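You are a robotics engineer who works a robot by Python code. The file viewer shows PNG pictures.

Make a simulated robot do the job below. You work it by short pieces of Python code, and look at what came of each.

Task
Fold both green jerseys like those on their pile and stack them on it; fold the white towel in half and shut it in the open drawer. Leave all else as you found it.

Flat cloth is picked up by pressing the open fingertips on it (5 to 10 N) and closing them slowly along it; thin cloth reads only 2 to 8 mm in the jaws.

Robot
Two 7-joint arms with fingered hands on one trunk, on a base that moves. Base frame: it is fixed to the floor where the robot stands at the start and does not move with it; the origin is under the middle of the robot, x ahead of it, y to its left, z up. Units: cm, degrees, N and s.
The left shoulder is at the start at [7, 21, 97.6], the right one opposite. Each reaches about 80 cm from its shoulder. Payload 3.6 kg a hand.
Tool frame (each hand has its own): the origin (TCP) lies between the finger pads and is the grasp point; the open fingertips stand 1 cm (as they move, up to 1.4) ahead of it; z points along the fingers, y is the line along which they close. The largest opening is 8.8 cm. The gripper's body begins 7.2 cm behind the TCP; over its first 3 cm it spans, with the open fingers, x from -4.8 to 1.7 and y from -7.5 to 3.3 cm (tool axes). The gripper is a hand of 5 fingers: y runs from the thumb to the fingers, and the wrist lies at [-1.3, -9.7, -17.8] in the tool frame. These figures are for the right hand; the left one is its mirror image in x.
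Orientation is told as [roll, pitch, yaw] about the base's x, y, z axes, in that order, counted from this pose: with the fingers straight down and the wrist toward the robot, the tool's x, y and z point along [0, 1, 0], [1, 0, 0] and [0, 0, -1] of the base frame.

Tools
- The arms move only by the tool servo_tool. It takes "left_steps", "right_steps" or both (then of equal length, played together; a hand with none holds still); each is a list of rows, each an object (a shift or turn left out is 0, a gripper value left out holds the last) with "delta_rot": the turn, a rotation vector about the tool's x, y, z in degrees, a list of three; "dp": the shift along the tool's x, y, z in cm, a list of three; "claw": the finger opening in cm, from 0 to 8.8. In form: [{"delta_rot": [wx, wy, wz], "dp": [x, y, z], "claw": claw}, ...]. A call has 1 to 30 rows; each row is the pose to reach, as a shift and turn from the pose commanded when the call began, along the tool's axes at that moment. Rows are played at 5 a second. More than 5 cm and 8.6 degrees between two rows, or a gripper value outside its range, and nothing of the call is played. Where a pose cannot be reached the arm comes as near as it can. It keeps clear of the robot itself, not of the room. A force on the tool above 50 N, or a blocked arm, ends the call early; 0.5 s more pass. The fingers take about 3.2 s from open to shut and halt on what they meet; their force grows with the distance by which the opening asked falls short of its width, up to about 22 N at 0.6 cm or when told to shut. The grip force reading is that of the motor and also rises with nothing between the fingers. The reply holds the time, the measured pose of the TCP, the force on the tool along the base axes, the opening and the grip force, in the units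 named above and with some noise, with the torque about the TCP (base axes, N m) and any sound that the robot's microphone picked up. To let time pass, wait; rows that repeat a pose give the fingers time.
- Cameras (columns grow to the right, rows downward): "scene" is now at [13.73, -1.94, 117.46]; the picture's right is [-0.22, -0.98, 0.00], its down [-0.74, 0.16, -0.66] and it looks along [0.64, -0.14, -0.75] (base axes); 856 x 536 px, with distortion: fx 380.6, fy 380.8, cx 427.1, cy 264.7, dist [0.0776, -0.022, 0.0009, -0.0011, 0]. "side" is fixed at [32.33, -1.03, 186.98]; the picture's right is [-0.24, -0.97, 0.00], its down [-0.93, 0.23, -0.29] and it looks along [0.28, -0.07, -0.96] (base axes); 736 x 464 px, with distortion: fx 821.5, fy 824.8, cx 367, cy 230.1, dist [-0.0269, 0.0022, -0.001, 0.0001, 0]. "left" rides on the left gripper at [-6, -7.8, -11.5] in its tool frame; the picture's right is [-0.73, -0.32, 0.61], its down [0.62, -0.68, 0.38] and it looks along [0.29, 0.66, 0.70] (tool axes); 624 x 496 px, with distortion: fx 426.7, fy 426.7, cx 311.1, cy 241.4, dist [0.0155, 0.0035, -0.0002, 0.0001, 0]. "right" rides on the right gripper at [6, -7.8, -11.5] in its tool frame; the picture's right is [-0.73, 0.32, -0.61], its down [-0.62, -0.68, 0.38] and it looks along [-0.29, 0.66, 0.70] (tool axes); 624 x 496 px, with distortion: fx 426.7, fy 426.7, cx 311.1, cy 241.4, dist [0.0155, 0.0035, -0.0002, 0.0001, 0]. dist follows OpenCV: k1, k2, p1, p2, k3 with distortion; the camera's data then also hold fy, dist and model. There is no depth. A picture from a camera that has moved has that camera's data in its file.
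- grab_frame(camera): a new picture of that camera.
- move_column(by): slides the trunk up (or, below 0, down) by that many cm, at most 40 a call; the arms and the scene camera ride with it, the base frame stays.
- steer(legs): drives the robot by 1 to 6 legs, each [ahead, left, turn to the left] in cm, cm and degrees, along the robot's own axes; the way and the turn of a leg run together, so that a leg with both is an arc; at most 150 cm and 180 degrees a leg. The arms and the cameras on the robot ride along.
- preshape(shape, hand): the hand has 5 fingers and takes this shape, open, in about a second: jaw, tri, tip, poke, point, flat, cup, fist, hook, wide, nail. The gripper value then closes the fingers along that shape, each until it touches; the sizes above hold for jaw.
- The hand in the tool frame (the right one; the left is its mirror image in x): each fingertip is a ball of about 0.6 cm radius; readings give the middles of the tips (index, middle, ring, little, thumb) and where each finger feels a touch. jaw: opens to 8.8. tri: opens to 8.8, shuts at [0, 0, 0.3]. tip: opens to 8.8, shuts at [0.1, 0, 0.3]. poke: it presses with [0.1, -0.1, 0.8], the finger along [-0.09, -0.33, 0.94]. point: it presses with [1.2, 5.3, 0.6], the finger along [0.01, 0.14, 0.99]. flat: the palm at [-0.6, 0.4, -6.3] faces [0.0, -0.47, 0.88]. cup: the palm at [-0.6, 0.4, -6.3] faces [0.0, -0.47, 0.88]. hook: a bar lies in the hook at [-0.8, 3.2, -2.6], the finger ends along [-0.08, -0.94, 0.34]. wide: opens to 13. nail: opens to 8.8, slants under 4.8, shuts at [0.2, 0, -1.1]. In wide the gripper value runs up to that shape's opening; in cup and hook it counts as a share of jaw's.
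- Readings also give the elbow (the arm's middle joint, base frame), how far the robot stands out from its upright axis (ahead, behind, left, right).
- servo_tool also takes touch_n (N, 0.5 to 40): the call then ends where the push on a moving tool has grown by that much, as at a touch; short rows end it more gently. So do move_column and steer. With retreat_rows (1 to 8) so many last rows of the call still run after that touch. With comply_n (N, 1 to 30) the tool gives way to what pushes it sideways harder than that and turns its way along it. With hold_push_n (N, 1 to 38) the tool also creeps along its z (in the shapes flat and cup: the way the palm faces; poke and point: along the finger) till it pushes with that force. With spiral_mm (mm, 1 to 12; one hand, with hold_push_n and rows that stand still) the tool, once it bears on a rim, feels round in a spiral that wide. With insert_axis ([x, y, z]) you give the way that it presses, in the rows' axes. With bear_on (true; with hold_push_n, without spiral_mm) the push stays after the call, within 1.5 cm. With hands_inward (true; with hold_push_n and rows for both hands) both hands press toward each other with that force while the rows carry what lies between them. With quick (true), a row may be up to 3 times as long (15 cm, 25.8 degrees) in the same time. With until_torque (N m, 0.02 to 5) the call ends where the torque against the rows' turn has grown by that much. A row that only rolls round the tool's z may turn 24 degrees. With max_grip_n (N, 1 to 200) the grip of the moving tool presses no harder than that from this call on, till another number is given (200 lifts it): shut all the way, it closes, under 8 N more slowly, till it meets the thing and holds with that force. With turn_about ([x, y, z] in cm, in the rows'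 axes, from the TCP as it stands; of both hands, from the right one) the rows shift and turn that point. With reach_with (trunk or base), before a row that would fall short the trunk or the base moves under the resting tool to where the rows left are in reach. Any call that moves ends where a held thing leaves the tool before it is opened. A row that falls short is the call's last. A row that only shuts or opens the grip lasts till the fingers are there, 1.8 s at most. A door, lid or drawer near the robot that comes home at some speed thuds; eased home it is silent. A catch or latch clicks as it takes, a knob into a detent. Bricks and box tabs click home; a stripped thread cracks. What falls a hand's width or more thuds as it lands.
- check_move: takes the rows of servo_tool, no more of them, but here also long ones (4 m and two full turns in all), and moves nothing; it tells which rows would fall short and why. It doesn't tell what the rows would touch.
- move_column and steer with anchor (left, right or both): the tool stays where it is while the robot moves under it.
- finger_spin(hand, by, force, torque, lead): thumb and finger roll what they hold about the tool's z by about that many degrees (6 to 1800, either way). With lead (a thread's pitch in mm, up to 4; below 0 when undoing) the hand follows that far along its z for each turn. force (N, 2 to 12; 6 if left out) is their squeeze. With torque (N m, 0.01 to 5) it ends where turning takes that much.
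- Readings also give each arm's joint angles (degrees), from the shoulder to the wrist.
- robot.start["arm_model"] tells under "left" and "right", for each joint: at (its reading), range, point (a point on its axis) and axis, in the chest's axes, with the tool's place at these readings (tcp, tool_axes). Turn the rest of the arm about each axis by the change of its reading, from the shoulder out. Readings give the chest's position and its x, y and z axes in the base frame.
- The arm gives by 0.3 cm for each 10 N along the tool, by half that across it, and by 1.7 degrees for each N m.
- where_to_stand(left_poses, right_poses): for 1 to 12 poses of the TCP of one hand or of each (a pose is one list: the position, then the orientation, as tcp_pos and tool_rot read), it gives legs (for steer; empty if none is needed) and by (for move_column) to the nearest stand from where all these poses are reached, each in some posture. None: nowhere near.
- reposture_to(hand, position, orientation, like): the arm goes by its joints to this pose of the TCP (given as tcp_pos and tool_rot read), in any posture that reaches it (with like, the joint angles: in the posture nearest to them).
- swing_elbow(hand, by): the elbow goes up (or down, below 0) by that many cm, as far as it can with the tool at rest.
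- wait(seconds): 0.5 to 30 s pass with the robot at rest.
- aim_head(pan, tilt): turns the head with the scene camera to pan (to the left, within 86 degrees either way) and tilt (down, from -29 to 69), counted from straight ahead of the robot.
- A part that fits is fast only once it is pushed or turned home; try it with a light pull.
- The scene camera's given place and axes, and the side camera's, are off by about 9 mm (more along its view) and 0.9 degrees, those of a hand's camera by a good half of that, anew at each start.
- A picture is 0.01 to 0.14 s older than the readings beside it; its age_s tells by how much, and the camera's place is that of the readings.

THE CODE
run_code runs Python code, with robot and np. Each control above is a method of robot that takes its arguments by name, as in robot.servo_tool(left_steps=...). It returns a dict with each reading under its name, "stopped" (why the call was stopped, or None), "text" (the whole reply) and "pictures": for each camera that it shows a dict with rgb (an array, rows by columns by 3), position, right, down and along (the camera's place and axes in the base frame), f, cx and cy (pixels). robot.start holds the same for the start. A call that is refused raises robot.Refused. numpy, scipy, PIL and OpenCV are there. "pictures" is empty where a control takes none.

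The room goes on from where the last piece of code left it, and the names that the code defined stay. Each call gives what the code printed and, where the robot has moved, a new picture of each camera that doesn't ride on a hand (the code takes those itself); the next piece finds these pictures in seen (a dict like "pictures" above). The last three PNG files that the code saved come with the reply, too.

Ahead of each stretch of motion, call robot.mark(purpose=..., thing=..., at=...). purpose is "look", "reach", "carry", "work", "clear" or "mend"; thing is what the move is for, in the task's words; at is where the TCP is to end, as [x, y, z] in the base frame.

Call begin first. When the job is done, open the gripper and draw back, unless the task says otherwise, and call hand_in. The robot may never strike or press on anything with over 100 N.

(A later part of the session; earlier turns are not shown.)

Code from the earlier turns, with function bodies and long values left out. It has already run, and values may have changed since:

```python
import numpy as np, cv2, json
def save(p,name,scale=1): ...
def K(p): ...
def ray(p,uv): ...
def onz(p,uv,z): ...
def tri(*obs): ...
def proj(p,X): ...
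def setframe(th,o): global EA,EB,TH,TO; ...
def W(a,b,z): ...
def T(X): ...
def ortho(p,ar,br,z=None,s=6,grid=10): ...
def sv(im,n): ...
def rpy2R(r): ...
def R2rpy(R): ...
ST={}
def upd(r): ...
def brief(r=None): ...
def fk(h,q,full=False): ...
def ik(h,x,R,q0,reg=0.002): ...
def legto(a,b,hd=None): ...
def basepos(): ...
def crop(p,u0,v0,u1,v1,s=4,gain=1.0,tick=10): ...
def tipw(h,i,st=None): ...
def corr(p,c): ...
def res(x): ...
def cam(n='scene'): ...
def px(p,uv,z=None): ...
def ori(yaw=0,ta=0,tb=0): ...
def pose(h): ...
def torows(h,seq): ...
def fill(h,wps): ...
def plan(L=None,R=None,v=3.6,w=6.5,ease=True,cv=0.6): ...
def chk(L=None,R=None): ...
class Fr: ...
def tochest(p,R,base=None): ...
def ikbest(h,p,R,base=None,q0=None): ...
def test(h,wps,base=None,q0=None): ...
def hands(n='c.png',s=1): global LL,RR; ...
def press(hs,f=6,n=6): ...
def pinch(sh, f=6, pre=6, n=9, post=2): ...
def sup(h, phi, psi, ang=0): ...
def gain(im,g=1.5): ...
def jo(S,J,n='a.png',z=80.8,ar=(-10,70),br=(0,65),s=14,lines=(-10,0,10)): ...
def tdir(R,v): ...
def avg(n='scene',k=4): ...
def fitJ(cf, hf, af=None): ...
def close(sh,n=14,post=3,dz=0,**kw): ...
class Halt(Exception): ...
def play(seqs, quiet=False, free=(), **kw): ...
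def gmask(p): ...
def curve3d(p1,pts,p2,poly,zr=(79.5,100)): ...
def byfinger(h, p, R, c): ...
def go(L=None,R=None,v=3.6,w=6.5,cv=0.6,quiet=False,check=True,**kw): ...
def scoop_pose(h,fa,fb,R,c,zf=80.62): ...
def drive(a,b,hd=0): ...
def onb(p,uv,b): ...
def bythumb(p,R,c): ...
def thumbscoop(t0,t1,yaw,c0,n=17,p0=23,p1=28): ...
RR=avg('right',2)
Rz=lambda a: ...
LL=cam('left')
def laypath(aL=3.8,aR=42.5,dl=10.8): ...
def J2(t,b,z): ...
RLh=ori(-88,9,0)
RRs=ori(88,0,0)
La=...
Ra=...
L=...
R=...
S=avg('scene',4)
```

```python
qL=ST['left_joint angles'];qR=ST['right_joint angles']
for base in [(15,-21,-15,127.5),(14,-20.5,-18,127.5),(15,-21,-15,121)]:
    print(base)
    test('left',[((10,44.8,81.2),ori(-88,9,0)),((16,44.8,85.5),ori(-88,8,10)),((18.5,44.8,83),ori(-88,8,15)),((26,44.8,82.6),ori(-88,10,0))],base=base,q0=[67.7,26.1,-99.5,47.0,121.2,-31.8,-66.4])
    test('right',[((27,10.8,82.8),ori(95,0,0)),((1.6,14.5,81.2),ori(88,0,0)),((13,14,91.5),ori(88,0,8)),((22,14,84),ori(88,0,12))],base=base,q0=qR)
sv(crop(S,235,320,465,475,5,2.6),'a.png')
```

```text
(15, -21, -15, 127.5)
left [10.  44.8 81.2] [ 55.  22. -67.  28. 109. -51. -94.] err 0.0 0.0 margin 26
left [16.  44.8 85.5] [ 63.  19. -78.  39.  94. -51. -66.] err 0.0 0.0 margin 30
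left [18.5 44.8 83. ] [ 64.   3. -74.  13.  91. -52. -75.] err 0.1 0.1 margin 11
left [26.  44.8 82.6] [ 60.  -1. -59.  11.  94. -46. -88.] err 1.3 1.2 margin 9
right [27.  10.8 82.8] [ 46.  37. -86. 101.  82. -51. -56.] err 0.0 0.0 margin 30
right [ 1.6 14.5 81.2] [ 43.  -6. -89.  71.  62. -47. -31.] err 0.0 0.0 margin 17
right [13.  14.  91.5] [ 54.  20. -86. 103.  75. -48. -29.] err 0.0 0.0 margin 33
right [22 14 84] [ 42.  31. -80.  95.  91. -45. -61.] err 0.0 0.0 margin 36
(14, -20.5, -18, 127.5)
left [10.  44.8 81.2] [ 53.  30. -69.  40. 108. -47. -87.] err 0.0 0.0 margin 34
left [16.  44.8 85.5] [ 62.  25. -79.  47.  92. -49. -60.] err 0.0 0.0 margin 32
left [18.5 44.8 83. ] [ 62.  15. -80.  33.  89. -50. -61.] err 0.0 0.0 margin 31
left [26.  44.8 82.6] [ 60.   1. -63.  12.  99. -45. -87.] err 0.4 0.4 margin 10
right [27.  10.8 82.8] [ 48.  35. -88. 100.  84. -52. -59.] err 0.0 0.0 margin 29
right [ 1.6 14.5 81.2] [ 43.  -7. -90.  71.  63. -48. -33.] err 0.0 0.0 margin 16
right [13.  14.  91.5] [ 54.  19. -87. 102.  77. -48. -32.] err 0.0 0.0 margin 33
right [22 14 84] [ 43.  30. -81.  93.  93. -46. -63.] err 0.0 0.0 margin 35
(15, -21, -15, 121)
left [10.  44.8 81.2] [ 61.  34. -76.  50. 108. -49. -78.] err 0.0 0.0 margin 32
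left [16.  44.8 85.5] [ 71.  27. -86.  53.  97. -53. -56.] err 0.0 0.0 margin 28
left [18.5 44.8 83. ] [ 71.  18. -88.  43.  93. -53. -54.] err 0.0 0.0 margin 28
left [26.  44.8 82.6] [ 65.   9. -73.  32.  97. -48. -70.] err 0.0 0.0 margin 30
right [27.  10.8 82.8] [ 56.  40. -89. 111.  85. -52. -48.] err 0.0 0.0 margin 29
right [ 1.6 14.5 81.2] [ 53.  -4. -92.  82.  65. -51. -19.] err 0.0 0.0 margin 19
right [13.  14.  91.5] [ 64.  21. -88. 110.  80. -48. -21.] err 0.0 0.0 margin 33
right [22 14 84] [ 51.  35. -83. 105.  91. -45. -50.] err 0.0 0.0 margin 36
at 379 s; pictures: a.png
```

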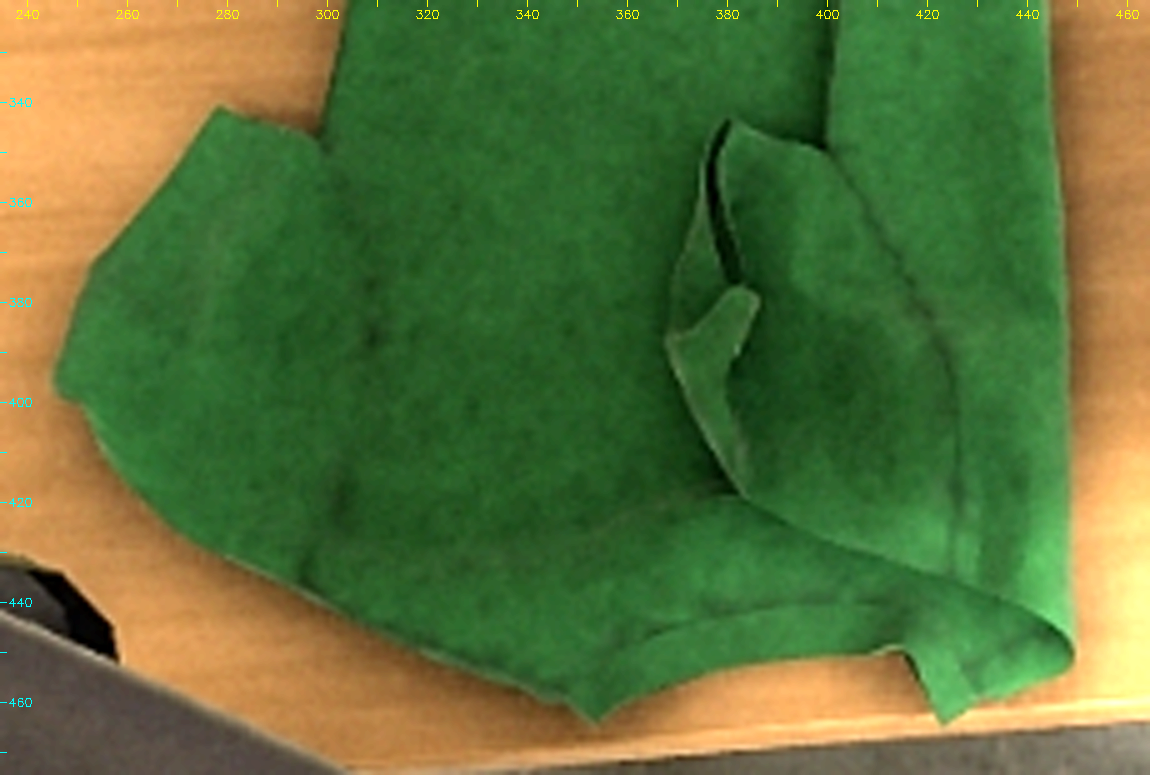

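```python
robot.mark(purpose="reach",thing="left side of the second green jersey",at=W(2,14.5,81.2).tolist())
drive(15,-21,-15)
assert min(pose('left')[0][2],pose('right')[0][2])>95
upd(robot.move_column(by=-6.5));upd(robot.aim_head(pan=14,tilt=55));brief()
RLh=ori(-91,8,0);RRs=ori(90,0,0)
L=[((-2,35,90),ori(-65,3,0),4.7),((2,39,89.5),ori(-76,5,0),4.6),((6,42,88.5),ori(-85,7,0),4.6),((8.5,44,87),RLh,4.6),((9.8,45,85.8),RLh,4.6),((10.3,45.2,85),RLh,4.6)]
R=[((31,15,87.5),ori(80,0,0),4.4),((27.5,11.5,83),ori(100,0,0),4.2),((22,10.6,82.6),ori(100,0,0),4.2),((14,9.5,82.4),ori(100,0,0),4.2),((7,12,85),ori(94,0,0),4.8),((2.5,14.5,86),RRs,5.2)]
go(L,R,v=2.4,free=('left','right'))
S=avg('scene',3);hands('c.png',1.3);sv(gain(ortho(S,(-10,55),(-5,55),z=81,s=14,grid=5),1.7),'b.png')
sv(np.hstack([gain(ortho(LL,(2,22),(35,55),z=80.6,s=30,grid=2),1.5),gain(ortho(RR,(-8,12),(2,22),z=80.7,s=30,grid=2),1.3)]),'a.png')
```

```text
base (array([ 14.87, -21.2 ]), np.float64(-15.099999999999994)) None
t 382.8 stop None base [7.82, 2.3, 57.4] chest z 120.95
  left T [-6.32 29.16 90.43] rot [0.2, 0.4, 22.7] F [-0.3, 0.0, 0.0] gap 4.68 gf 0.1 q [65.9, 87.5, -89.7, 116.5, 81.2, -32.7, -5.7]
  right T [33.22 23.88 89.58] rot [0.1, -0.3, 122.7] F [0.0, 0.4, 0.1] gap 4.68 gf 0.0 q [50.1, 39.7, -63.9, 105.8, 66.5, -59.1, -9.1]
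t 387.7 stop None base [7.82, 2.3, 57.4] chest z 120.91
  left T [10.28 45.25 84.97] rot [8.0, 0.1, -18.1] F [-0.3, -0.2, 0.2] gap 4.61 gf 0.0 q [66.6, 36.6, -80.4, 55.3, 110.6, -52.6, -74.8]
  right T [ 2.48 14.53 85.92] rot [0.3, 0.2, 162.6] F [0.3, 0.5, -0.2] gap 5.18 gf 0.1 q [48.9, -2.9, -80.5, 89.9, 61.2, -64.3, -21.4]
  rows 22 err {'left': 0.06, 'right': 0.09}
at 388 s; pictures: scene, side, c.png, b.png, a.png
```

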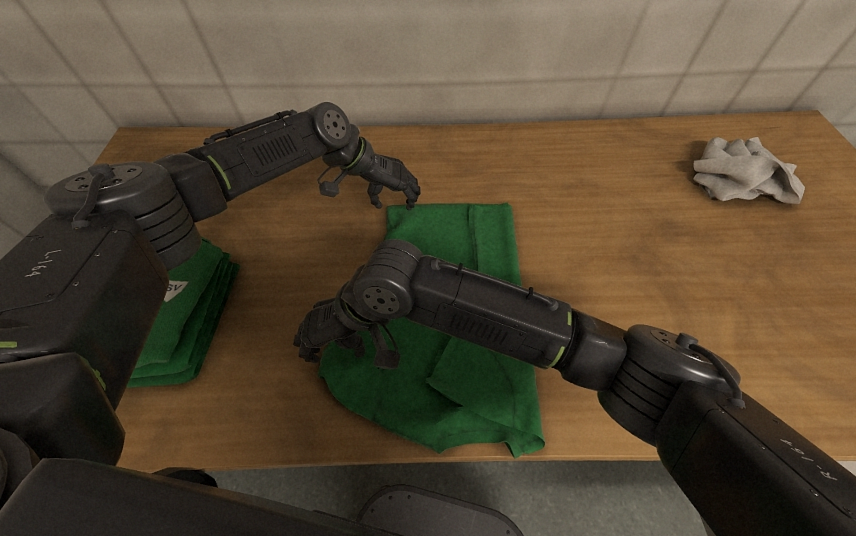

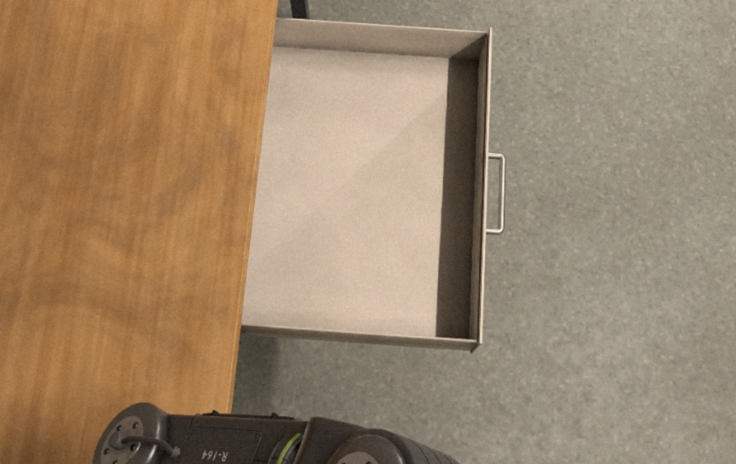

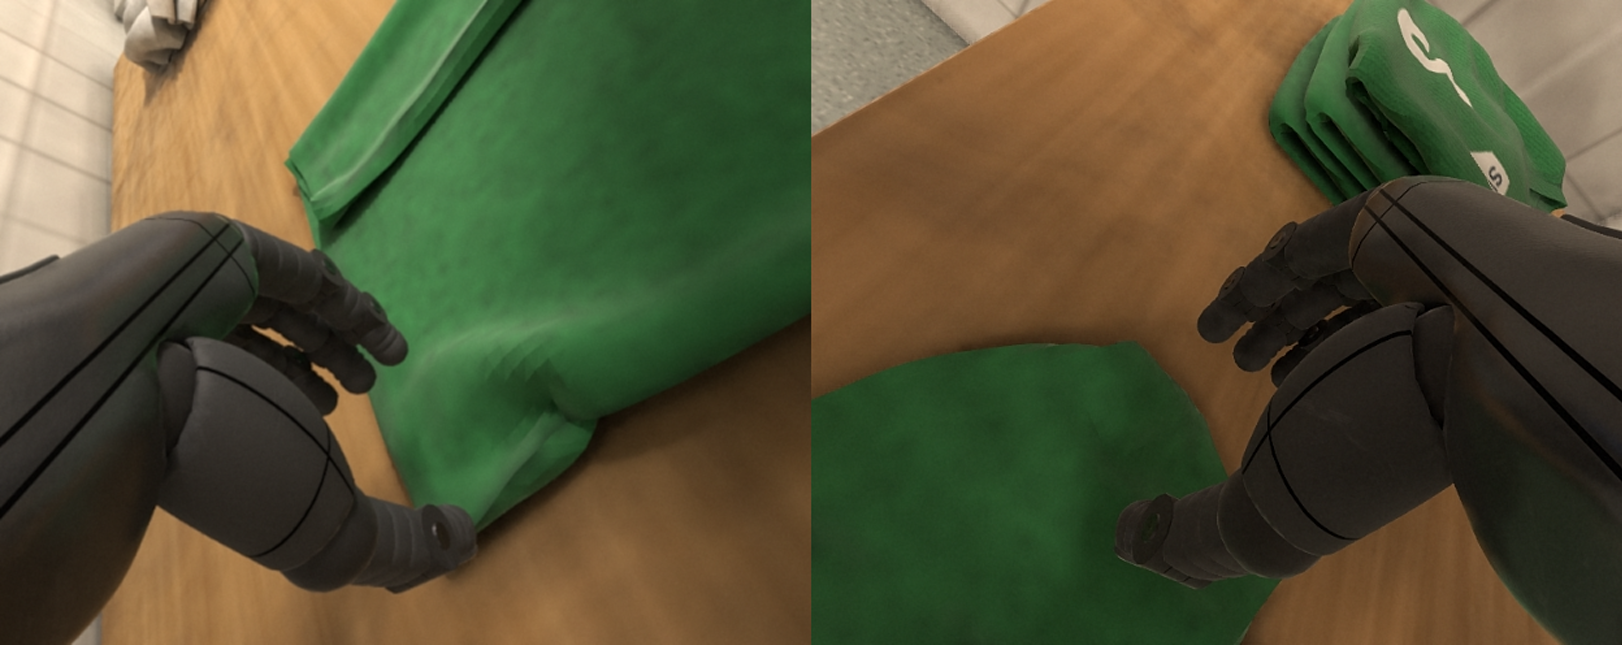

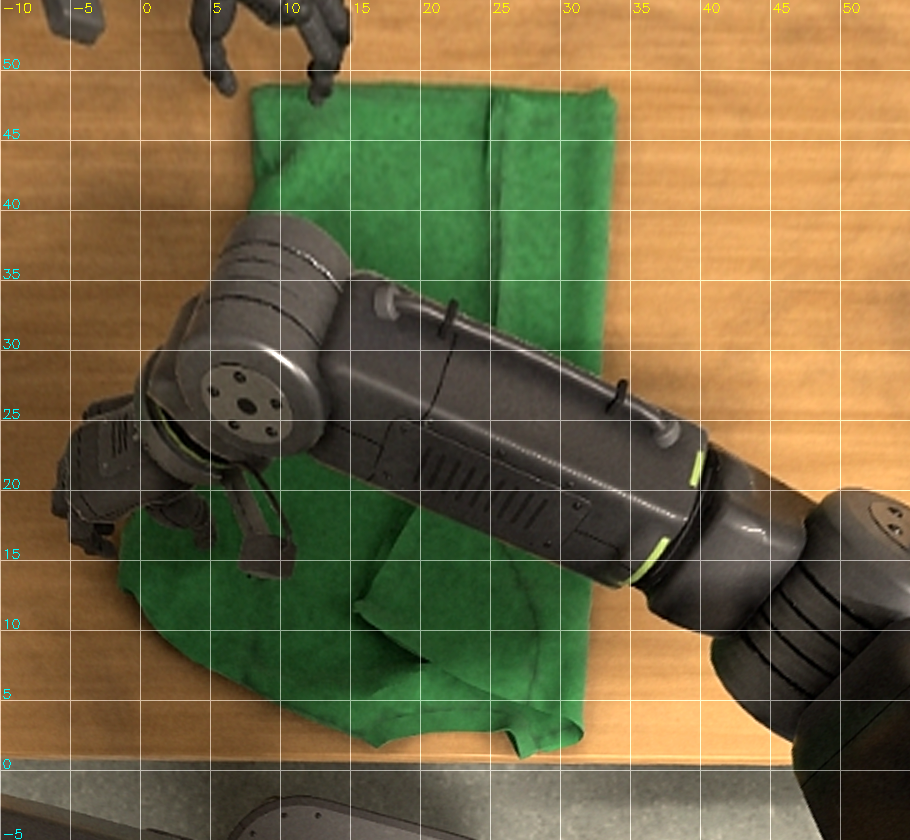

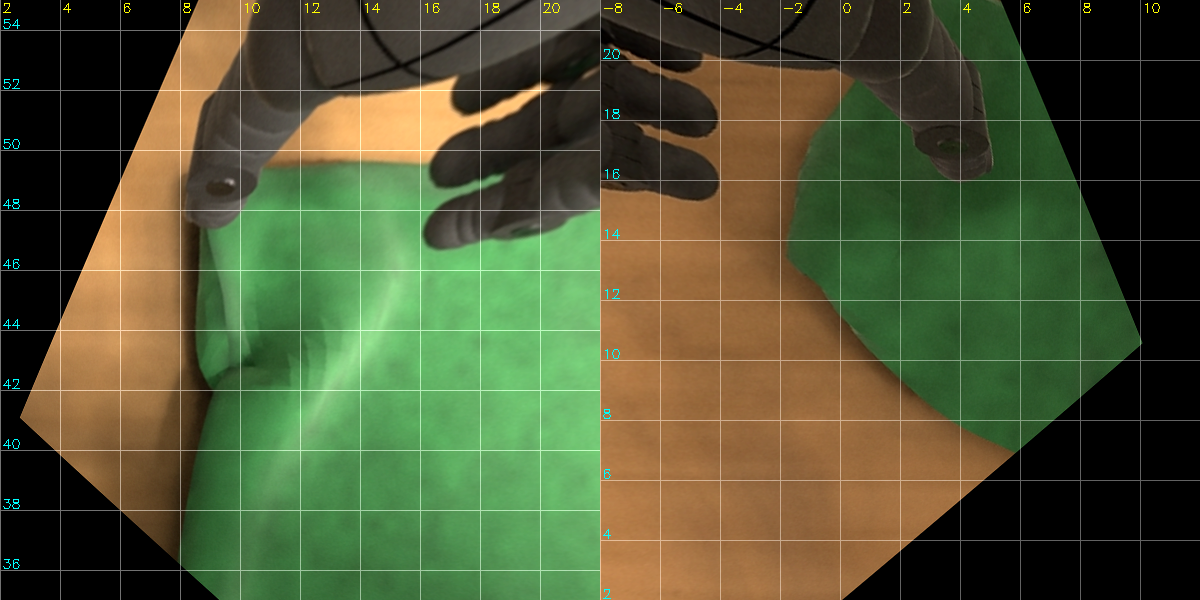

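```python
go(L=[((10.45,45.7,81.9),RLh,4.1)],R=[((1.0,14.0,81.9),RRs,5.2)],v=1.6,free=('left','right'),quiet=True)
r=pinch({'left':1,'right':-1},f=5.5,pre=5,n=16,post=3)
hands('c.png',1.3)
```

```text
t 395.1 stop None base [7.81, 2.3, 57.4] chest z 120.98
  left T [12.44 45.7  81.24] rot [8.0, 0.1, -18.7] F [-2.0, -0.5, 5.4] gap 0.62 gf 21.8 q [63.5, 27.7, -78.1, 41.8, 111.7, -52.7, -82.5]
  right T [ 3.5  13.9  80.96] rot [-0.1, -0.5, 162.6] F [-2.5, 0.2, 6.2] gap 0.84 gf 22.3 q [50.1, -0.2, -89.2, 86.4, 63.9, -53.1, -23.2]
at 395 s; pictures: scene, side, c.png
```

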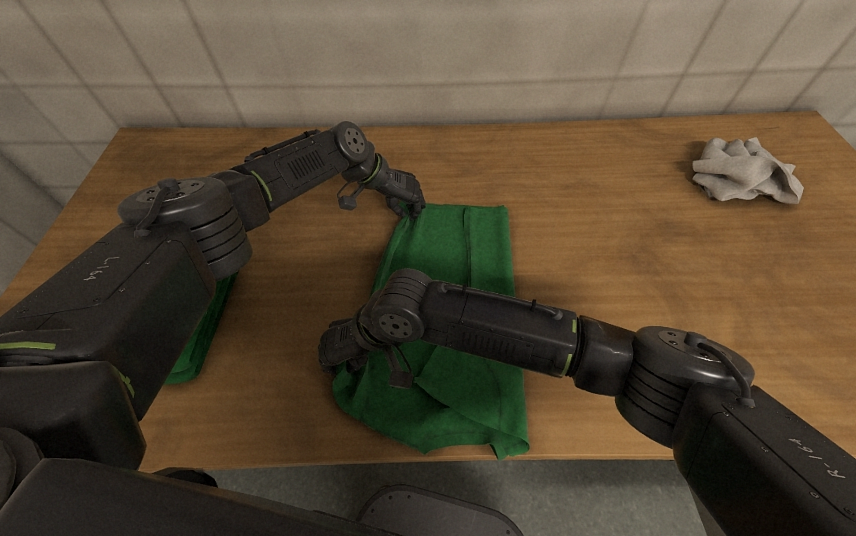

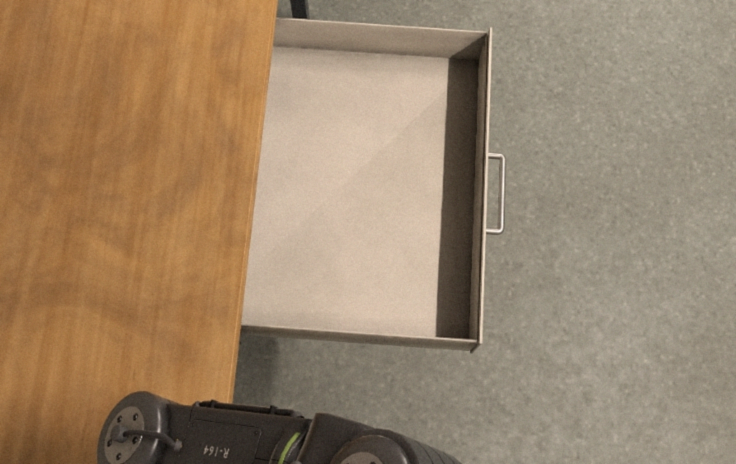

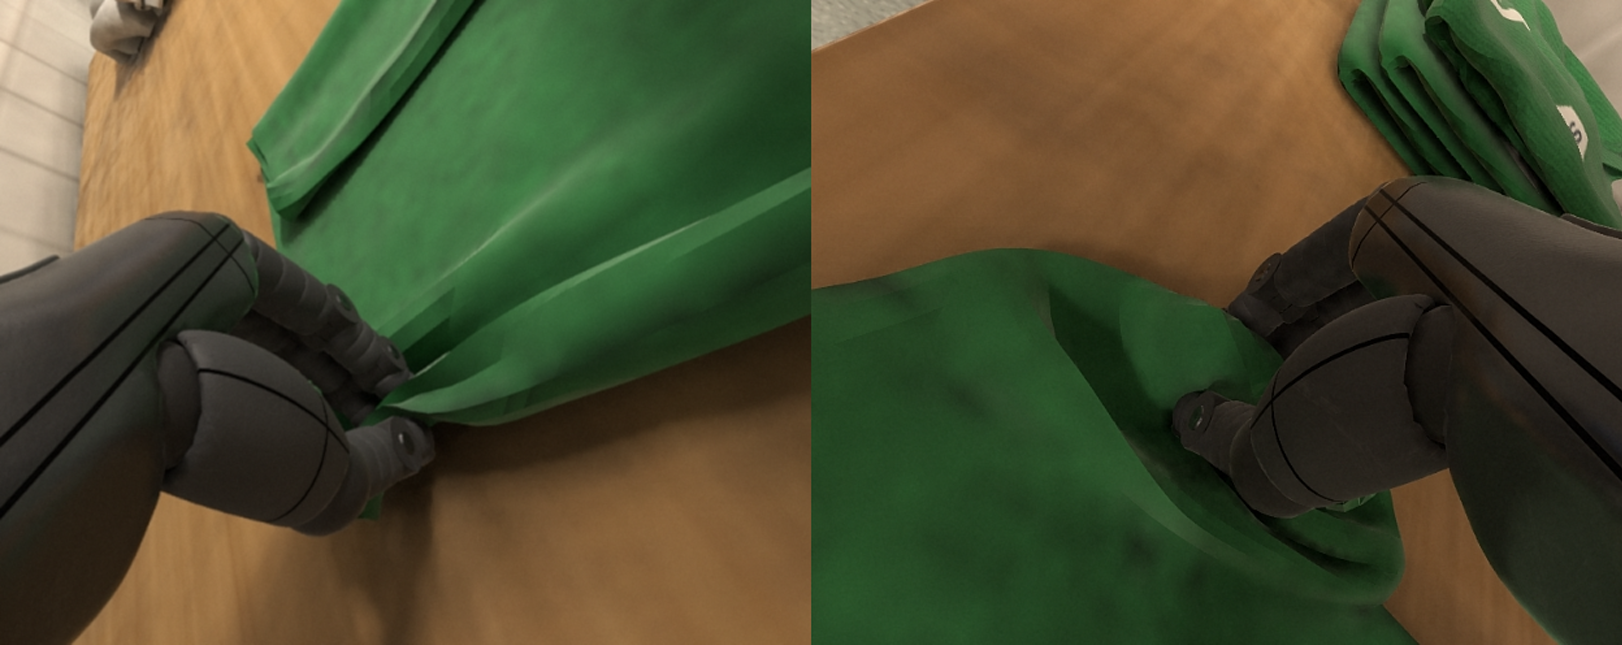

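```python
S=avg('scene',3);sv(gain(ortho(S,(-10,55),(-5,55),z=81,s=14,grid=5),1.7),'a.png')
def edges(S,bs,ar=(-8,45),z=81):
    im=ortho(S,ar,(0,55),z=z,s=10,grid=0).astype(float);g=(im[...,1]-im[...,0])/(im[...,1]+im[...,0]+1)
    for b in bs:
        row=g[int((55-b)*10)-2:int((55-b)*10)+3].mean(0)>0.06;i=np.where(row)[0]
        print(b,(round(ar[0]+i[0]/10,1),round(ar[0]+i[-1]/10,1)) if len(i) else None,end='; ')
    print()
edges(S,[3,5,10,13,35,40,45,47])
```

```text
3 (np.float64(11.5), np.float64(29.4)); 5 (np.float64(7.4), np.float64(29.6)); 10 (np.float64(1.2), np.float64(30.0)); 13 (np.float64(1.2), np.float64(30.4)); 35 (np.float64(7.4), np.float64(32.1)); 40 (np.float64(8.9), np.float64(32.5)); 45 (np.float64(11.1), np.float64(32.9)); 47 (np.float64(11.6), np.float64(33.0));
at 395 s; pictures: a.png
```

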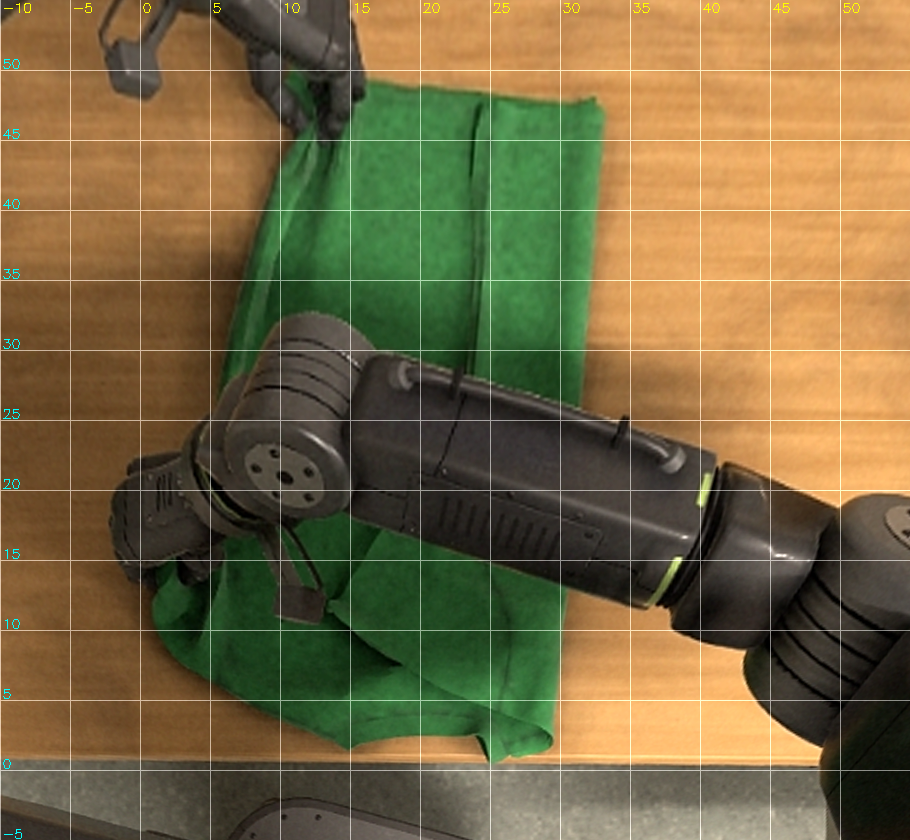

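```python
La=[((12.6,45.7,82.6),ori(-91,8,2),0),((13.4,45.6,83.8),ori(-92,8,6),0),((14.6,45.5,84.4),ori(-93,8,10),0),((15.9,45.4,84.1),ori(-94,8,14),0),((16.7,45.4,83.2),ori(-94,8,16),0)]
Ra=[((4.3,13.8,85.3),ori(90,0,2),0),((7.3,13.6,89),ori(89,0,6),0),((11.5,13.3,90.2),ori(88,0,10),0),((16.7,12.9,88.3),ori(86,0,13),0),((19.7,12.6,84.4),ori(85,0,14),0)]
chk(La,Ra)
robot.mark(purpose="work",thing="fold the left side of the second green jersey",at=W(*Ra[-1][0]).tolist())
go(L=La,R=Ra,v=1.9,w=4)
S=avg('scene',3);hands('c.png',1.3);sv(gain(ortho(S,(-10,55),(-5,55),z=81,s=14,grid=5),1.7),'a.png');edges(S,[3,5,10,13,20,25,30,35,40,45,47])
```

```text
every row is in reach
left fingertips at the last pose, as now bent (base frame): [[30.3, 64.7, 82.3], [30.7, 65.9, 82.5], [30.9, 67.4, 83.0], [31.7, 68.2, 84.1], [29.2, 65.4, 83.0]]
right fingertips at the last pose, as now bent (base frame): [[21.4, 33.2, 84.2], [22.1, 34.3, 84.1], [23.0, 35.4, 84.3], [23.6, 36.6, 85.3], [22.8, 33.0, 84.3]]
t 399.2 stop None base [7.82, 2.3, 57.4] chest z 120.97
  left T [16.78 45.44 82.95] rot [7.2, 16.4, -19.6] F [-0.3, -0.3, 0.0] gap 0.6 gf 21.6 q [71.5, 17.7, -88.6, 39.4, 97.6, -57.4, -64.3]
  right T [19.83 12.66 84.2 ] rot [1.0, -13.5, 157.1] F [-0.1, 1.0, -0.1] gap 0.48 gf 22.0 q [44.0, 34.2, -77.4, 109.9, 80.9, -46.1, -40.8]
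  rows 15 err {'left': 0.27, 'right': 0.25}
3 (np.float64(11.5), np.float64(29.4)); 5 (np.float64(11.1), np.float64(29.6)); 10 (np.float64(11.4), np.float64(30.0)); 13 (np.float64(11.7), np.float64(30.4)); 20 (np.float64(12.5), np.float64(31.6)); 25 (np.float64(12.8), np.float64(31.3)); 30 (np.float64(13.1), np.float64(31.7)); 35 (np.float64(13.4), np.float64(32.1)); 40 (np.float64(13.8), np.float64(32.5)); 45 (np.float64(14.0), np.float64(32.9)); 47 (np.float64(14.1), np.float64(33.0));
at 399 s; pictures: scene, side, c.png, a.png
```

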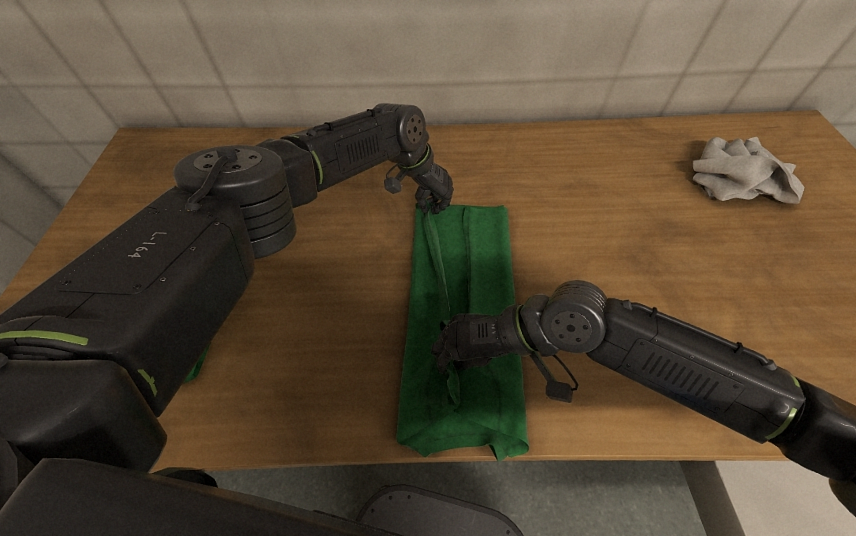

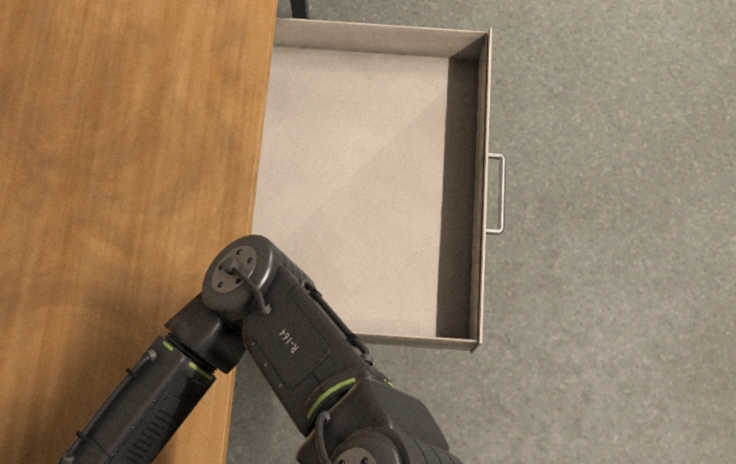

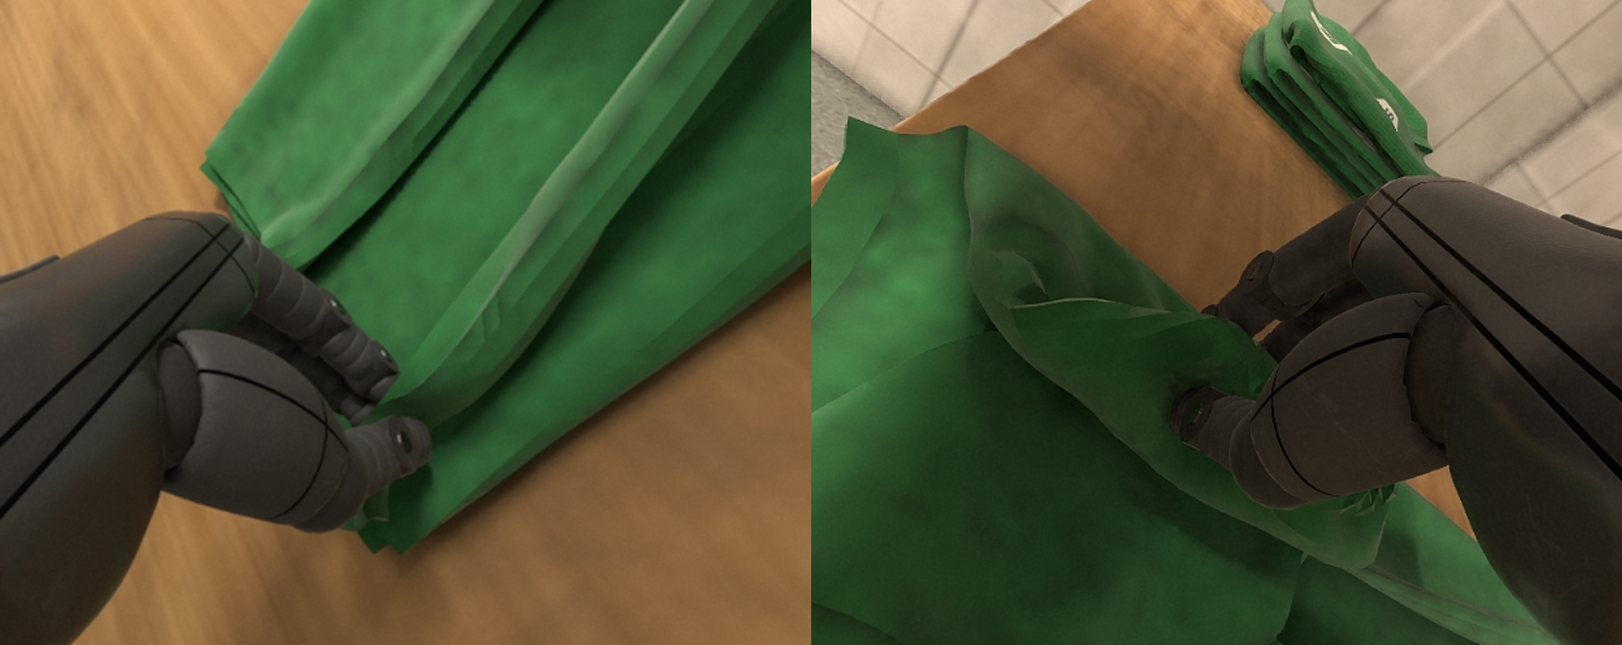

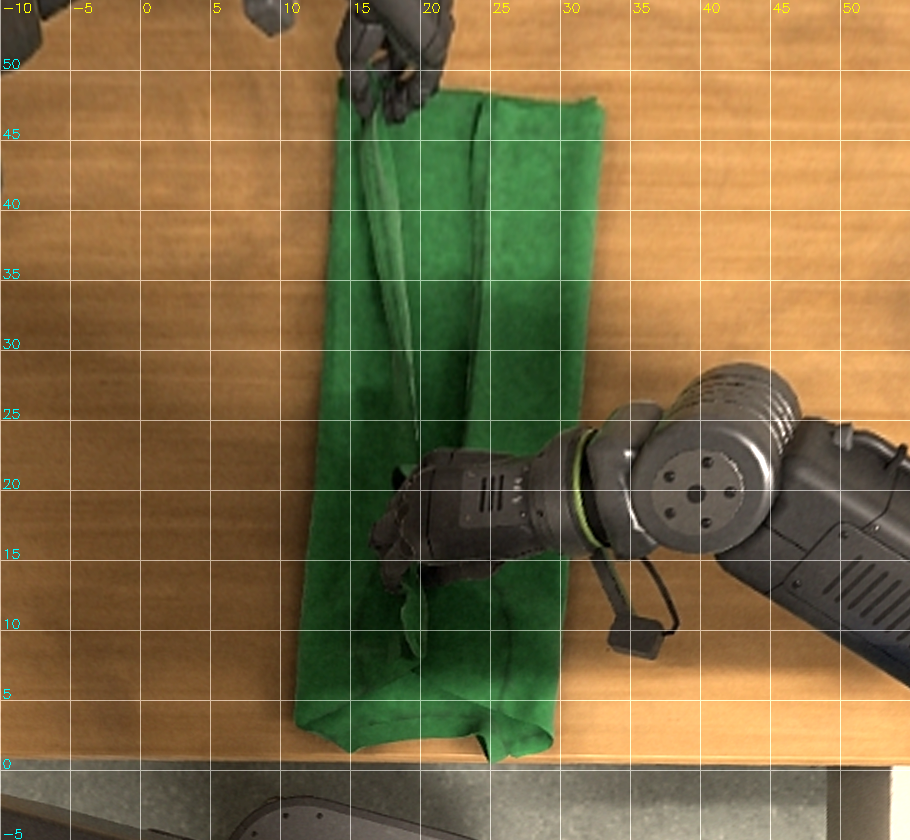

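```python
robot.mark(purpose="clear",thing="left flap of the second green jersey",at=W(30,11,83.4).tolist())
L=[((16.5,45.4,82.8),ori(-94,8,4),0),((17.9,45.3,82.9),ori(-94,8,-6),2.8)]
R=[((19.3,12.6,83.6),ori(85,0,5),0),((21.1,12.3,83.5),ori(84,0,0),3.6)]
go(L,R,v=1.2,w=4,quiet=True,free=('left','right'));hands('b.png')
L=[((22.8,45,82.9),ori(-94,10,-8),2.8),((23,44,87),ori(-88,10,-6),3.2),((16,40,92),ori(-65,6,0),4.2),((11,38,94),ori(-38,2,0),5.2)]
R=[((30.5,10.6,83.3),ori(82,0,0),3.6),((34,11,87),ori(76,0,0),3.8),((40,20,92),ori(45,0,0),4.6),((46,29,94),ori(8,0,0),5.2)]
go(L,R,v=2.6,free=('left','right'))
S=avg('scene',4);hands('c.png',1.3);sv(gain(ortho(S,(0,45),(-3,53),z=81,s=18,grid=5),1.9),'a.png');edges(S,[3,5,10,13,20,25,30,35,40,45,47])
```

```text
t 406.8 stop None base [7.82, 2.3, 57.4] chest z 120.96
  left T [10.99 37.98 94.04] rot [1.3, -1.3, 34.6] F [-0.6, 0.5, 0.0] gap 5.14 gf 0.1 q [78.7, 55.1, -92.2, 105.6, 56.0, -48.9, 39.1]
  right T [46.04 28.84 94.07] rot [-0.2, 0.1, 80.3] F [-0.7, 0.7, 0.2] gap 5.06 gf 0.0 q [58.9, 48.8, -65.5, 103.8, 52.4, -62.2, 30.7]
  rows 19 err {'left': 0.05, 'right': 0.18}
3 (np.float64(11.5), np.float64(29.4)); 5 (np.float64(11.1), np.float64(29.6)); 10 (np.float64(11.5), np.float64(30.1)); 13 (np.float64(11.7), np.float64(30.4)); 20 (np.float64(12.3), np.float64(30.9)); 25 (np.float64(12.6), np.float64(31.3)); 30 (np.float64(12.9), np.float64(31.6)); 35 (np.float64(13.3), np.float64(32.1)); 40 (np.float64(13.6), np.float64(32.5)); 45 (np.float64(13.8), np.float64(32.9)); 47 (np.float64(13.7), np.float64(33.0));
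at 407 s; pictures: scene, side, b.png, c.png, a.png
```

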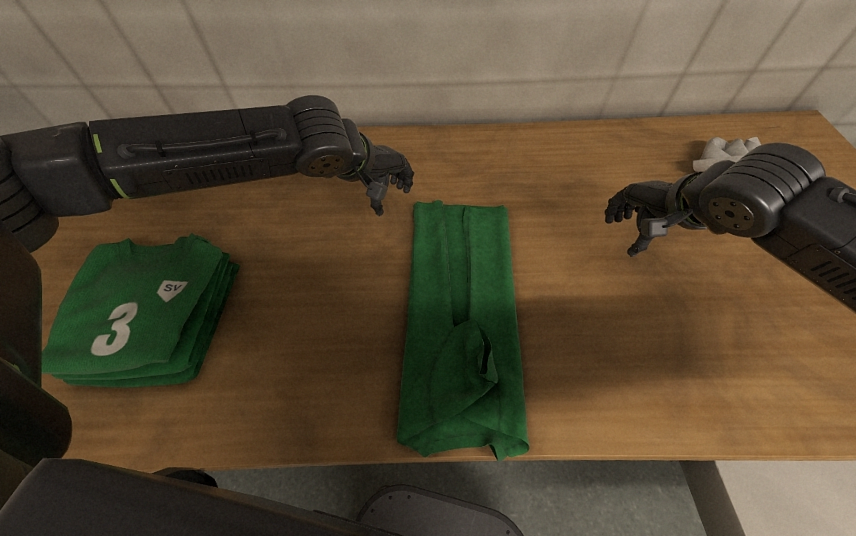

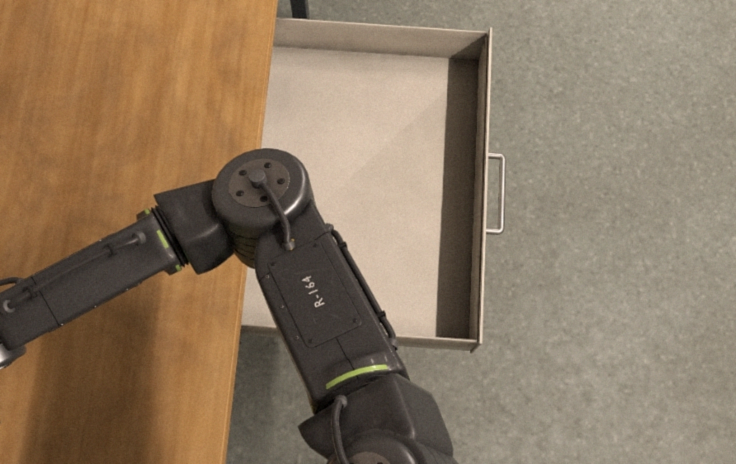

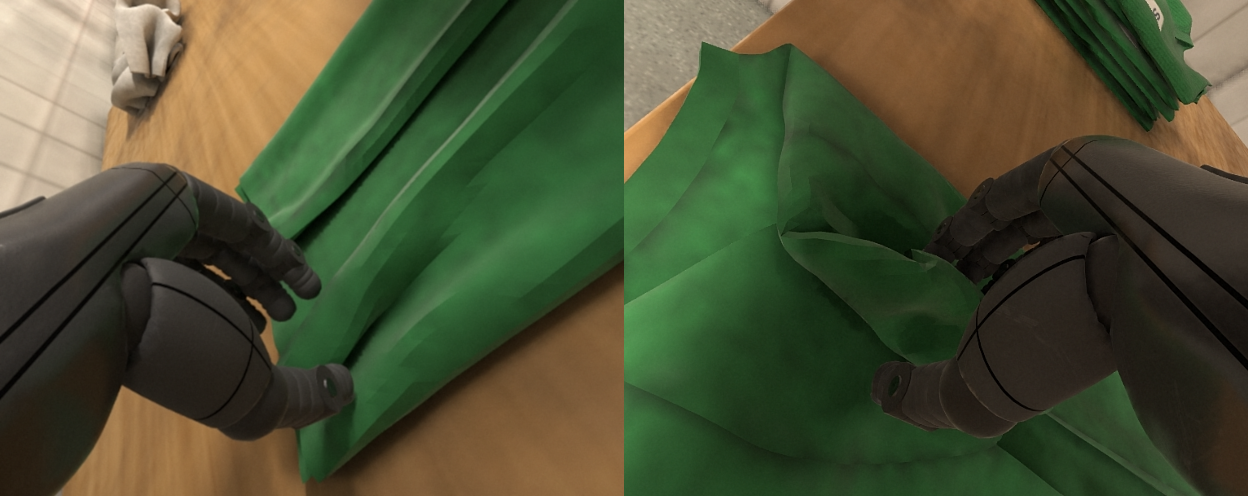

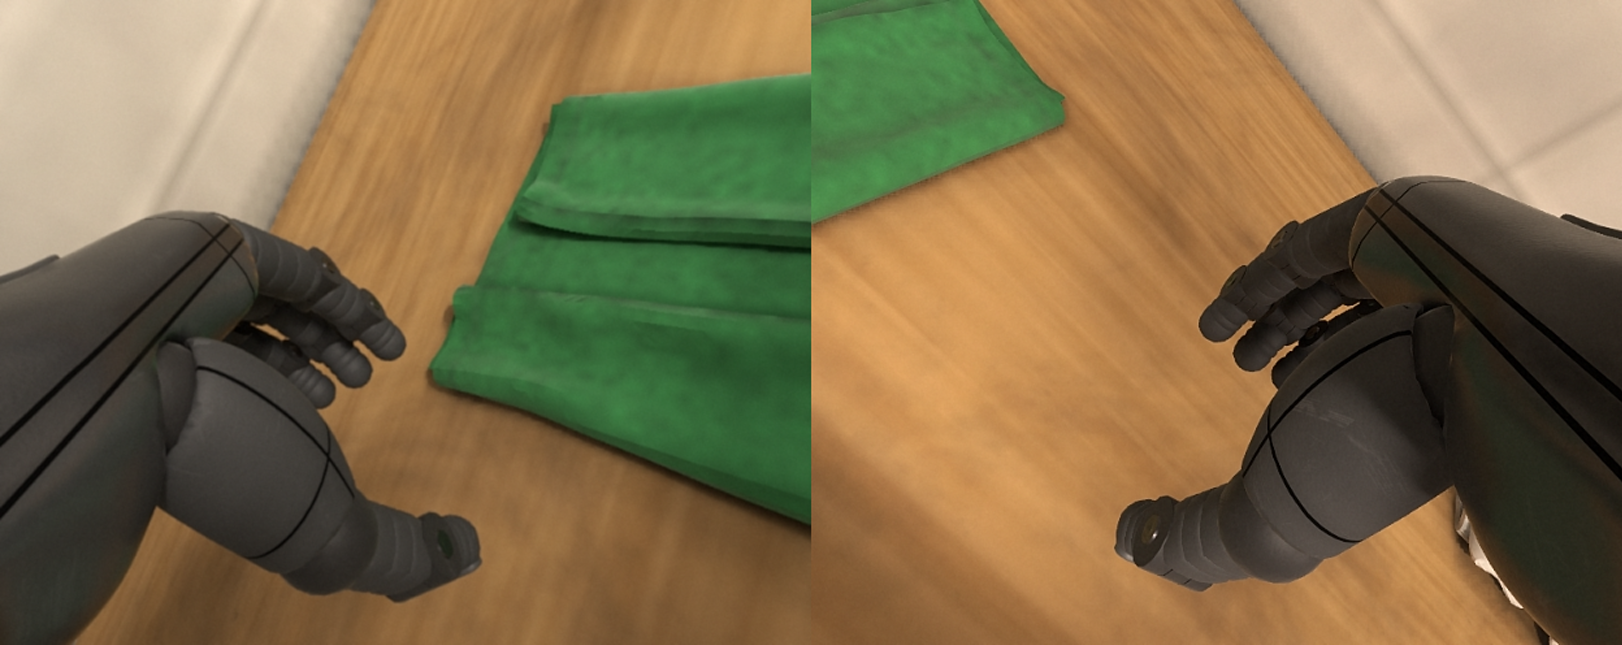

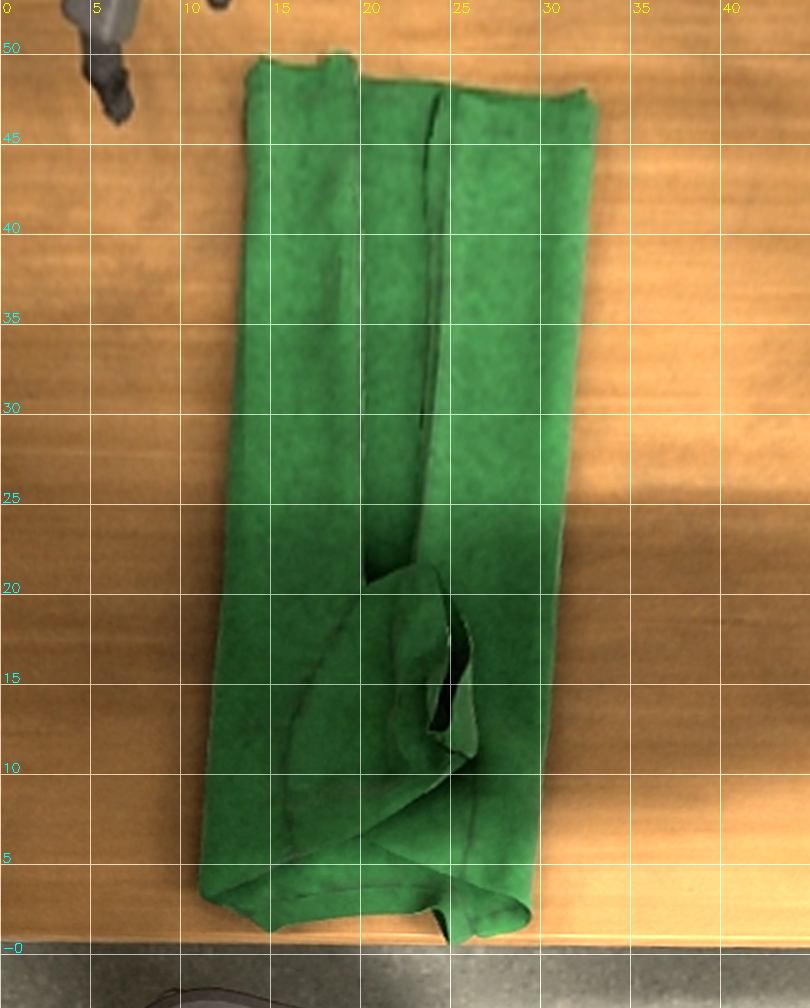

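```python
qL=ST['left_joint angles'];qR=ST['right_joint angles']
for base in [(22,-21,-4,121),(22,-23,-4,121),(22,-22,-4,125)]:
    print(base)
    for h,yw,a0,q in (('left',-21,17.2,qL),('right',13,29,qR)):
        test(h,[((a0,44.5,81.3),ori(yw,0,0)),((a0-1.2,26,97),ori(yw,10,0)),((a0-2,15,91),ori(yw,14,0)),((a0-2.4,10,85),ori(yw,14,0)),((a0-3,0,83.5),ori(yw,0,0))],base=base,q0=q)
sv(crop(S,385,300,540,470,6,2.6),'a.png')
```

```text
(22, -21, -4, 121)
left [17.2 44.5 81.3] [ 64.  21. -85.  61.  49. -41.  36.] err 0.0 0.0 margin 40
left [16. 26. 97.] [  95.   44. -113.  131.   31.  -67.   87.] err 0.0 0.0 margin 13
left [15.2 15.  91. ] [ 104.   23. -146.  143.    8.  -80.  128.] err 1.5 1.5 margin 1
left [14.8 10.  85. ] [-12.  38. -50. 143. -25. -71.  45.] err 0.0 0.0 margin 1
left [14.2  0.  83.5] [-33.  31. -44. 143. -27. -69.  37.] err 2.7 1.1 margin 1
right [29.  44.5 81.3] [ 60.   9. -76.  50.  42. -45.  34.] err 0.0 0.0 margin 32
right [27.8 26.  97. ] [ 100.   29. -118.  124.   34.  -67.   98.] err 0.0 0.0 margin 14
right [27 15 91] [ 112.   -3. -146.  139.   21.  -80.  149.] err 0.0 0.0 margin 1
right [26.6 10.  85. ] [ 104.  -10. -146.  134.   25.  -80.  151.] err 2.6 5.7 margin 1
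right [26.   0.  83.5] [ 101.  -22. -146.  141.   31.  -80.  165.] err 1.7 3.7 margin 1
(22, -23, -4, 121)
left [17.2 44.5 81.3] [ 64.  17. -84.  52.  54. -39.  29.] err 0.0 0.0 margin 40
left [16. 26. 97.] [  93.   45. -110.  127.   32.  -65.   83.] err 0.0 0.0 margin 16
left [15.2 15.  91. ] [ 104.   24. -146.  143.    8.  -80.  127.] err 0.1 0.1 margin 1
left [14.8 10.  85. ] [ -5.  40. -52. 141. -20. -72.  48.] err 0.0 0.0 margin 3
left [14.2  0.  83.5] [-30.  29. -41. 143. -21. -71.  33.] err 2.3 0.7 margin 1
right [29.  44.5 81.3] [ 63.   3. -76.  38.  48. -41.  26.] err 0.0 0.0 margin 26
right [27.8 26.  97. ] [  98.   29. -114.  120.   34.  -66.   93.] err 0.0 0.0 margin 15
right [27 15 91] [ 106.    7. -141.  136.   19.  -80.  136.] err 0.0 0.0 margin 1
right [26.6 10.  85. ] [  99.   -1. -146.  132.   17.  -80.  143.] err 1.7 4.5 margin 1
right [26.   0.  83.5] [ 101.  -22. -146.  140.   31.  -80.  165.] err 1.5 2.3 margin 1
(22, -22, -4, 125)
left [17.2 44.5 81.3] [ 60.  15. -84.  47.  52. -35.  29.] err 0.0 0.0 margin 38
left [16. 26. 97.] [  77.   46. -101.  126.   23.  -68.   79.] err 0.0 0.0 margin 13
left [15.2 15.  91. ] [  6.  40. -53. 139. -11. -76.  48.] err 0.0 0.0 margin 5
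left [14.8 10.  85. ] [-18.  33. -43. 134. -25. -61.  41.] err 0.0 0.0 margin 10
left [14.2  0.  83.5] [-37.  29. -37. 141. -22. -63.  32.] err 0.0 0.0 margin 3
right [29.  44.5 81.3] [ 60.   0. -77.  31.  48. -35.  24.] err 0.0 0.0 margin 23
right [27.8 26.  97. ] [  86.   31. -110.  120.   26.  -69.   91.] err 0.0 0.0 margin 12
right [27 15 91] [ 101.    2. -146.  132.   15.  -80.  142.] err 0.3 0.8 margin 1
right [26.6 10.  85. ] [  87.    7. -146.  126.    6.  -80.  136.] err 2.1 5.7 margin 1
right [26.   0.  83.5] [  86.   -5. -146.  133.   21.  -80.  146.] err 2.3 5.7 margin 1
at 407 s; pictures: a.png
```

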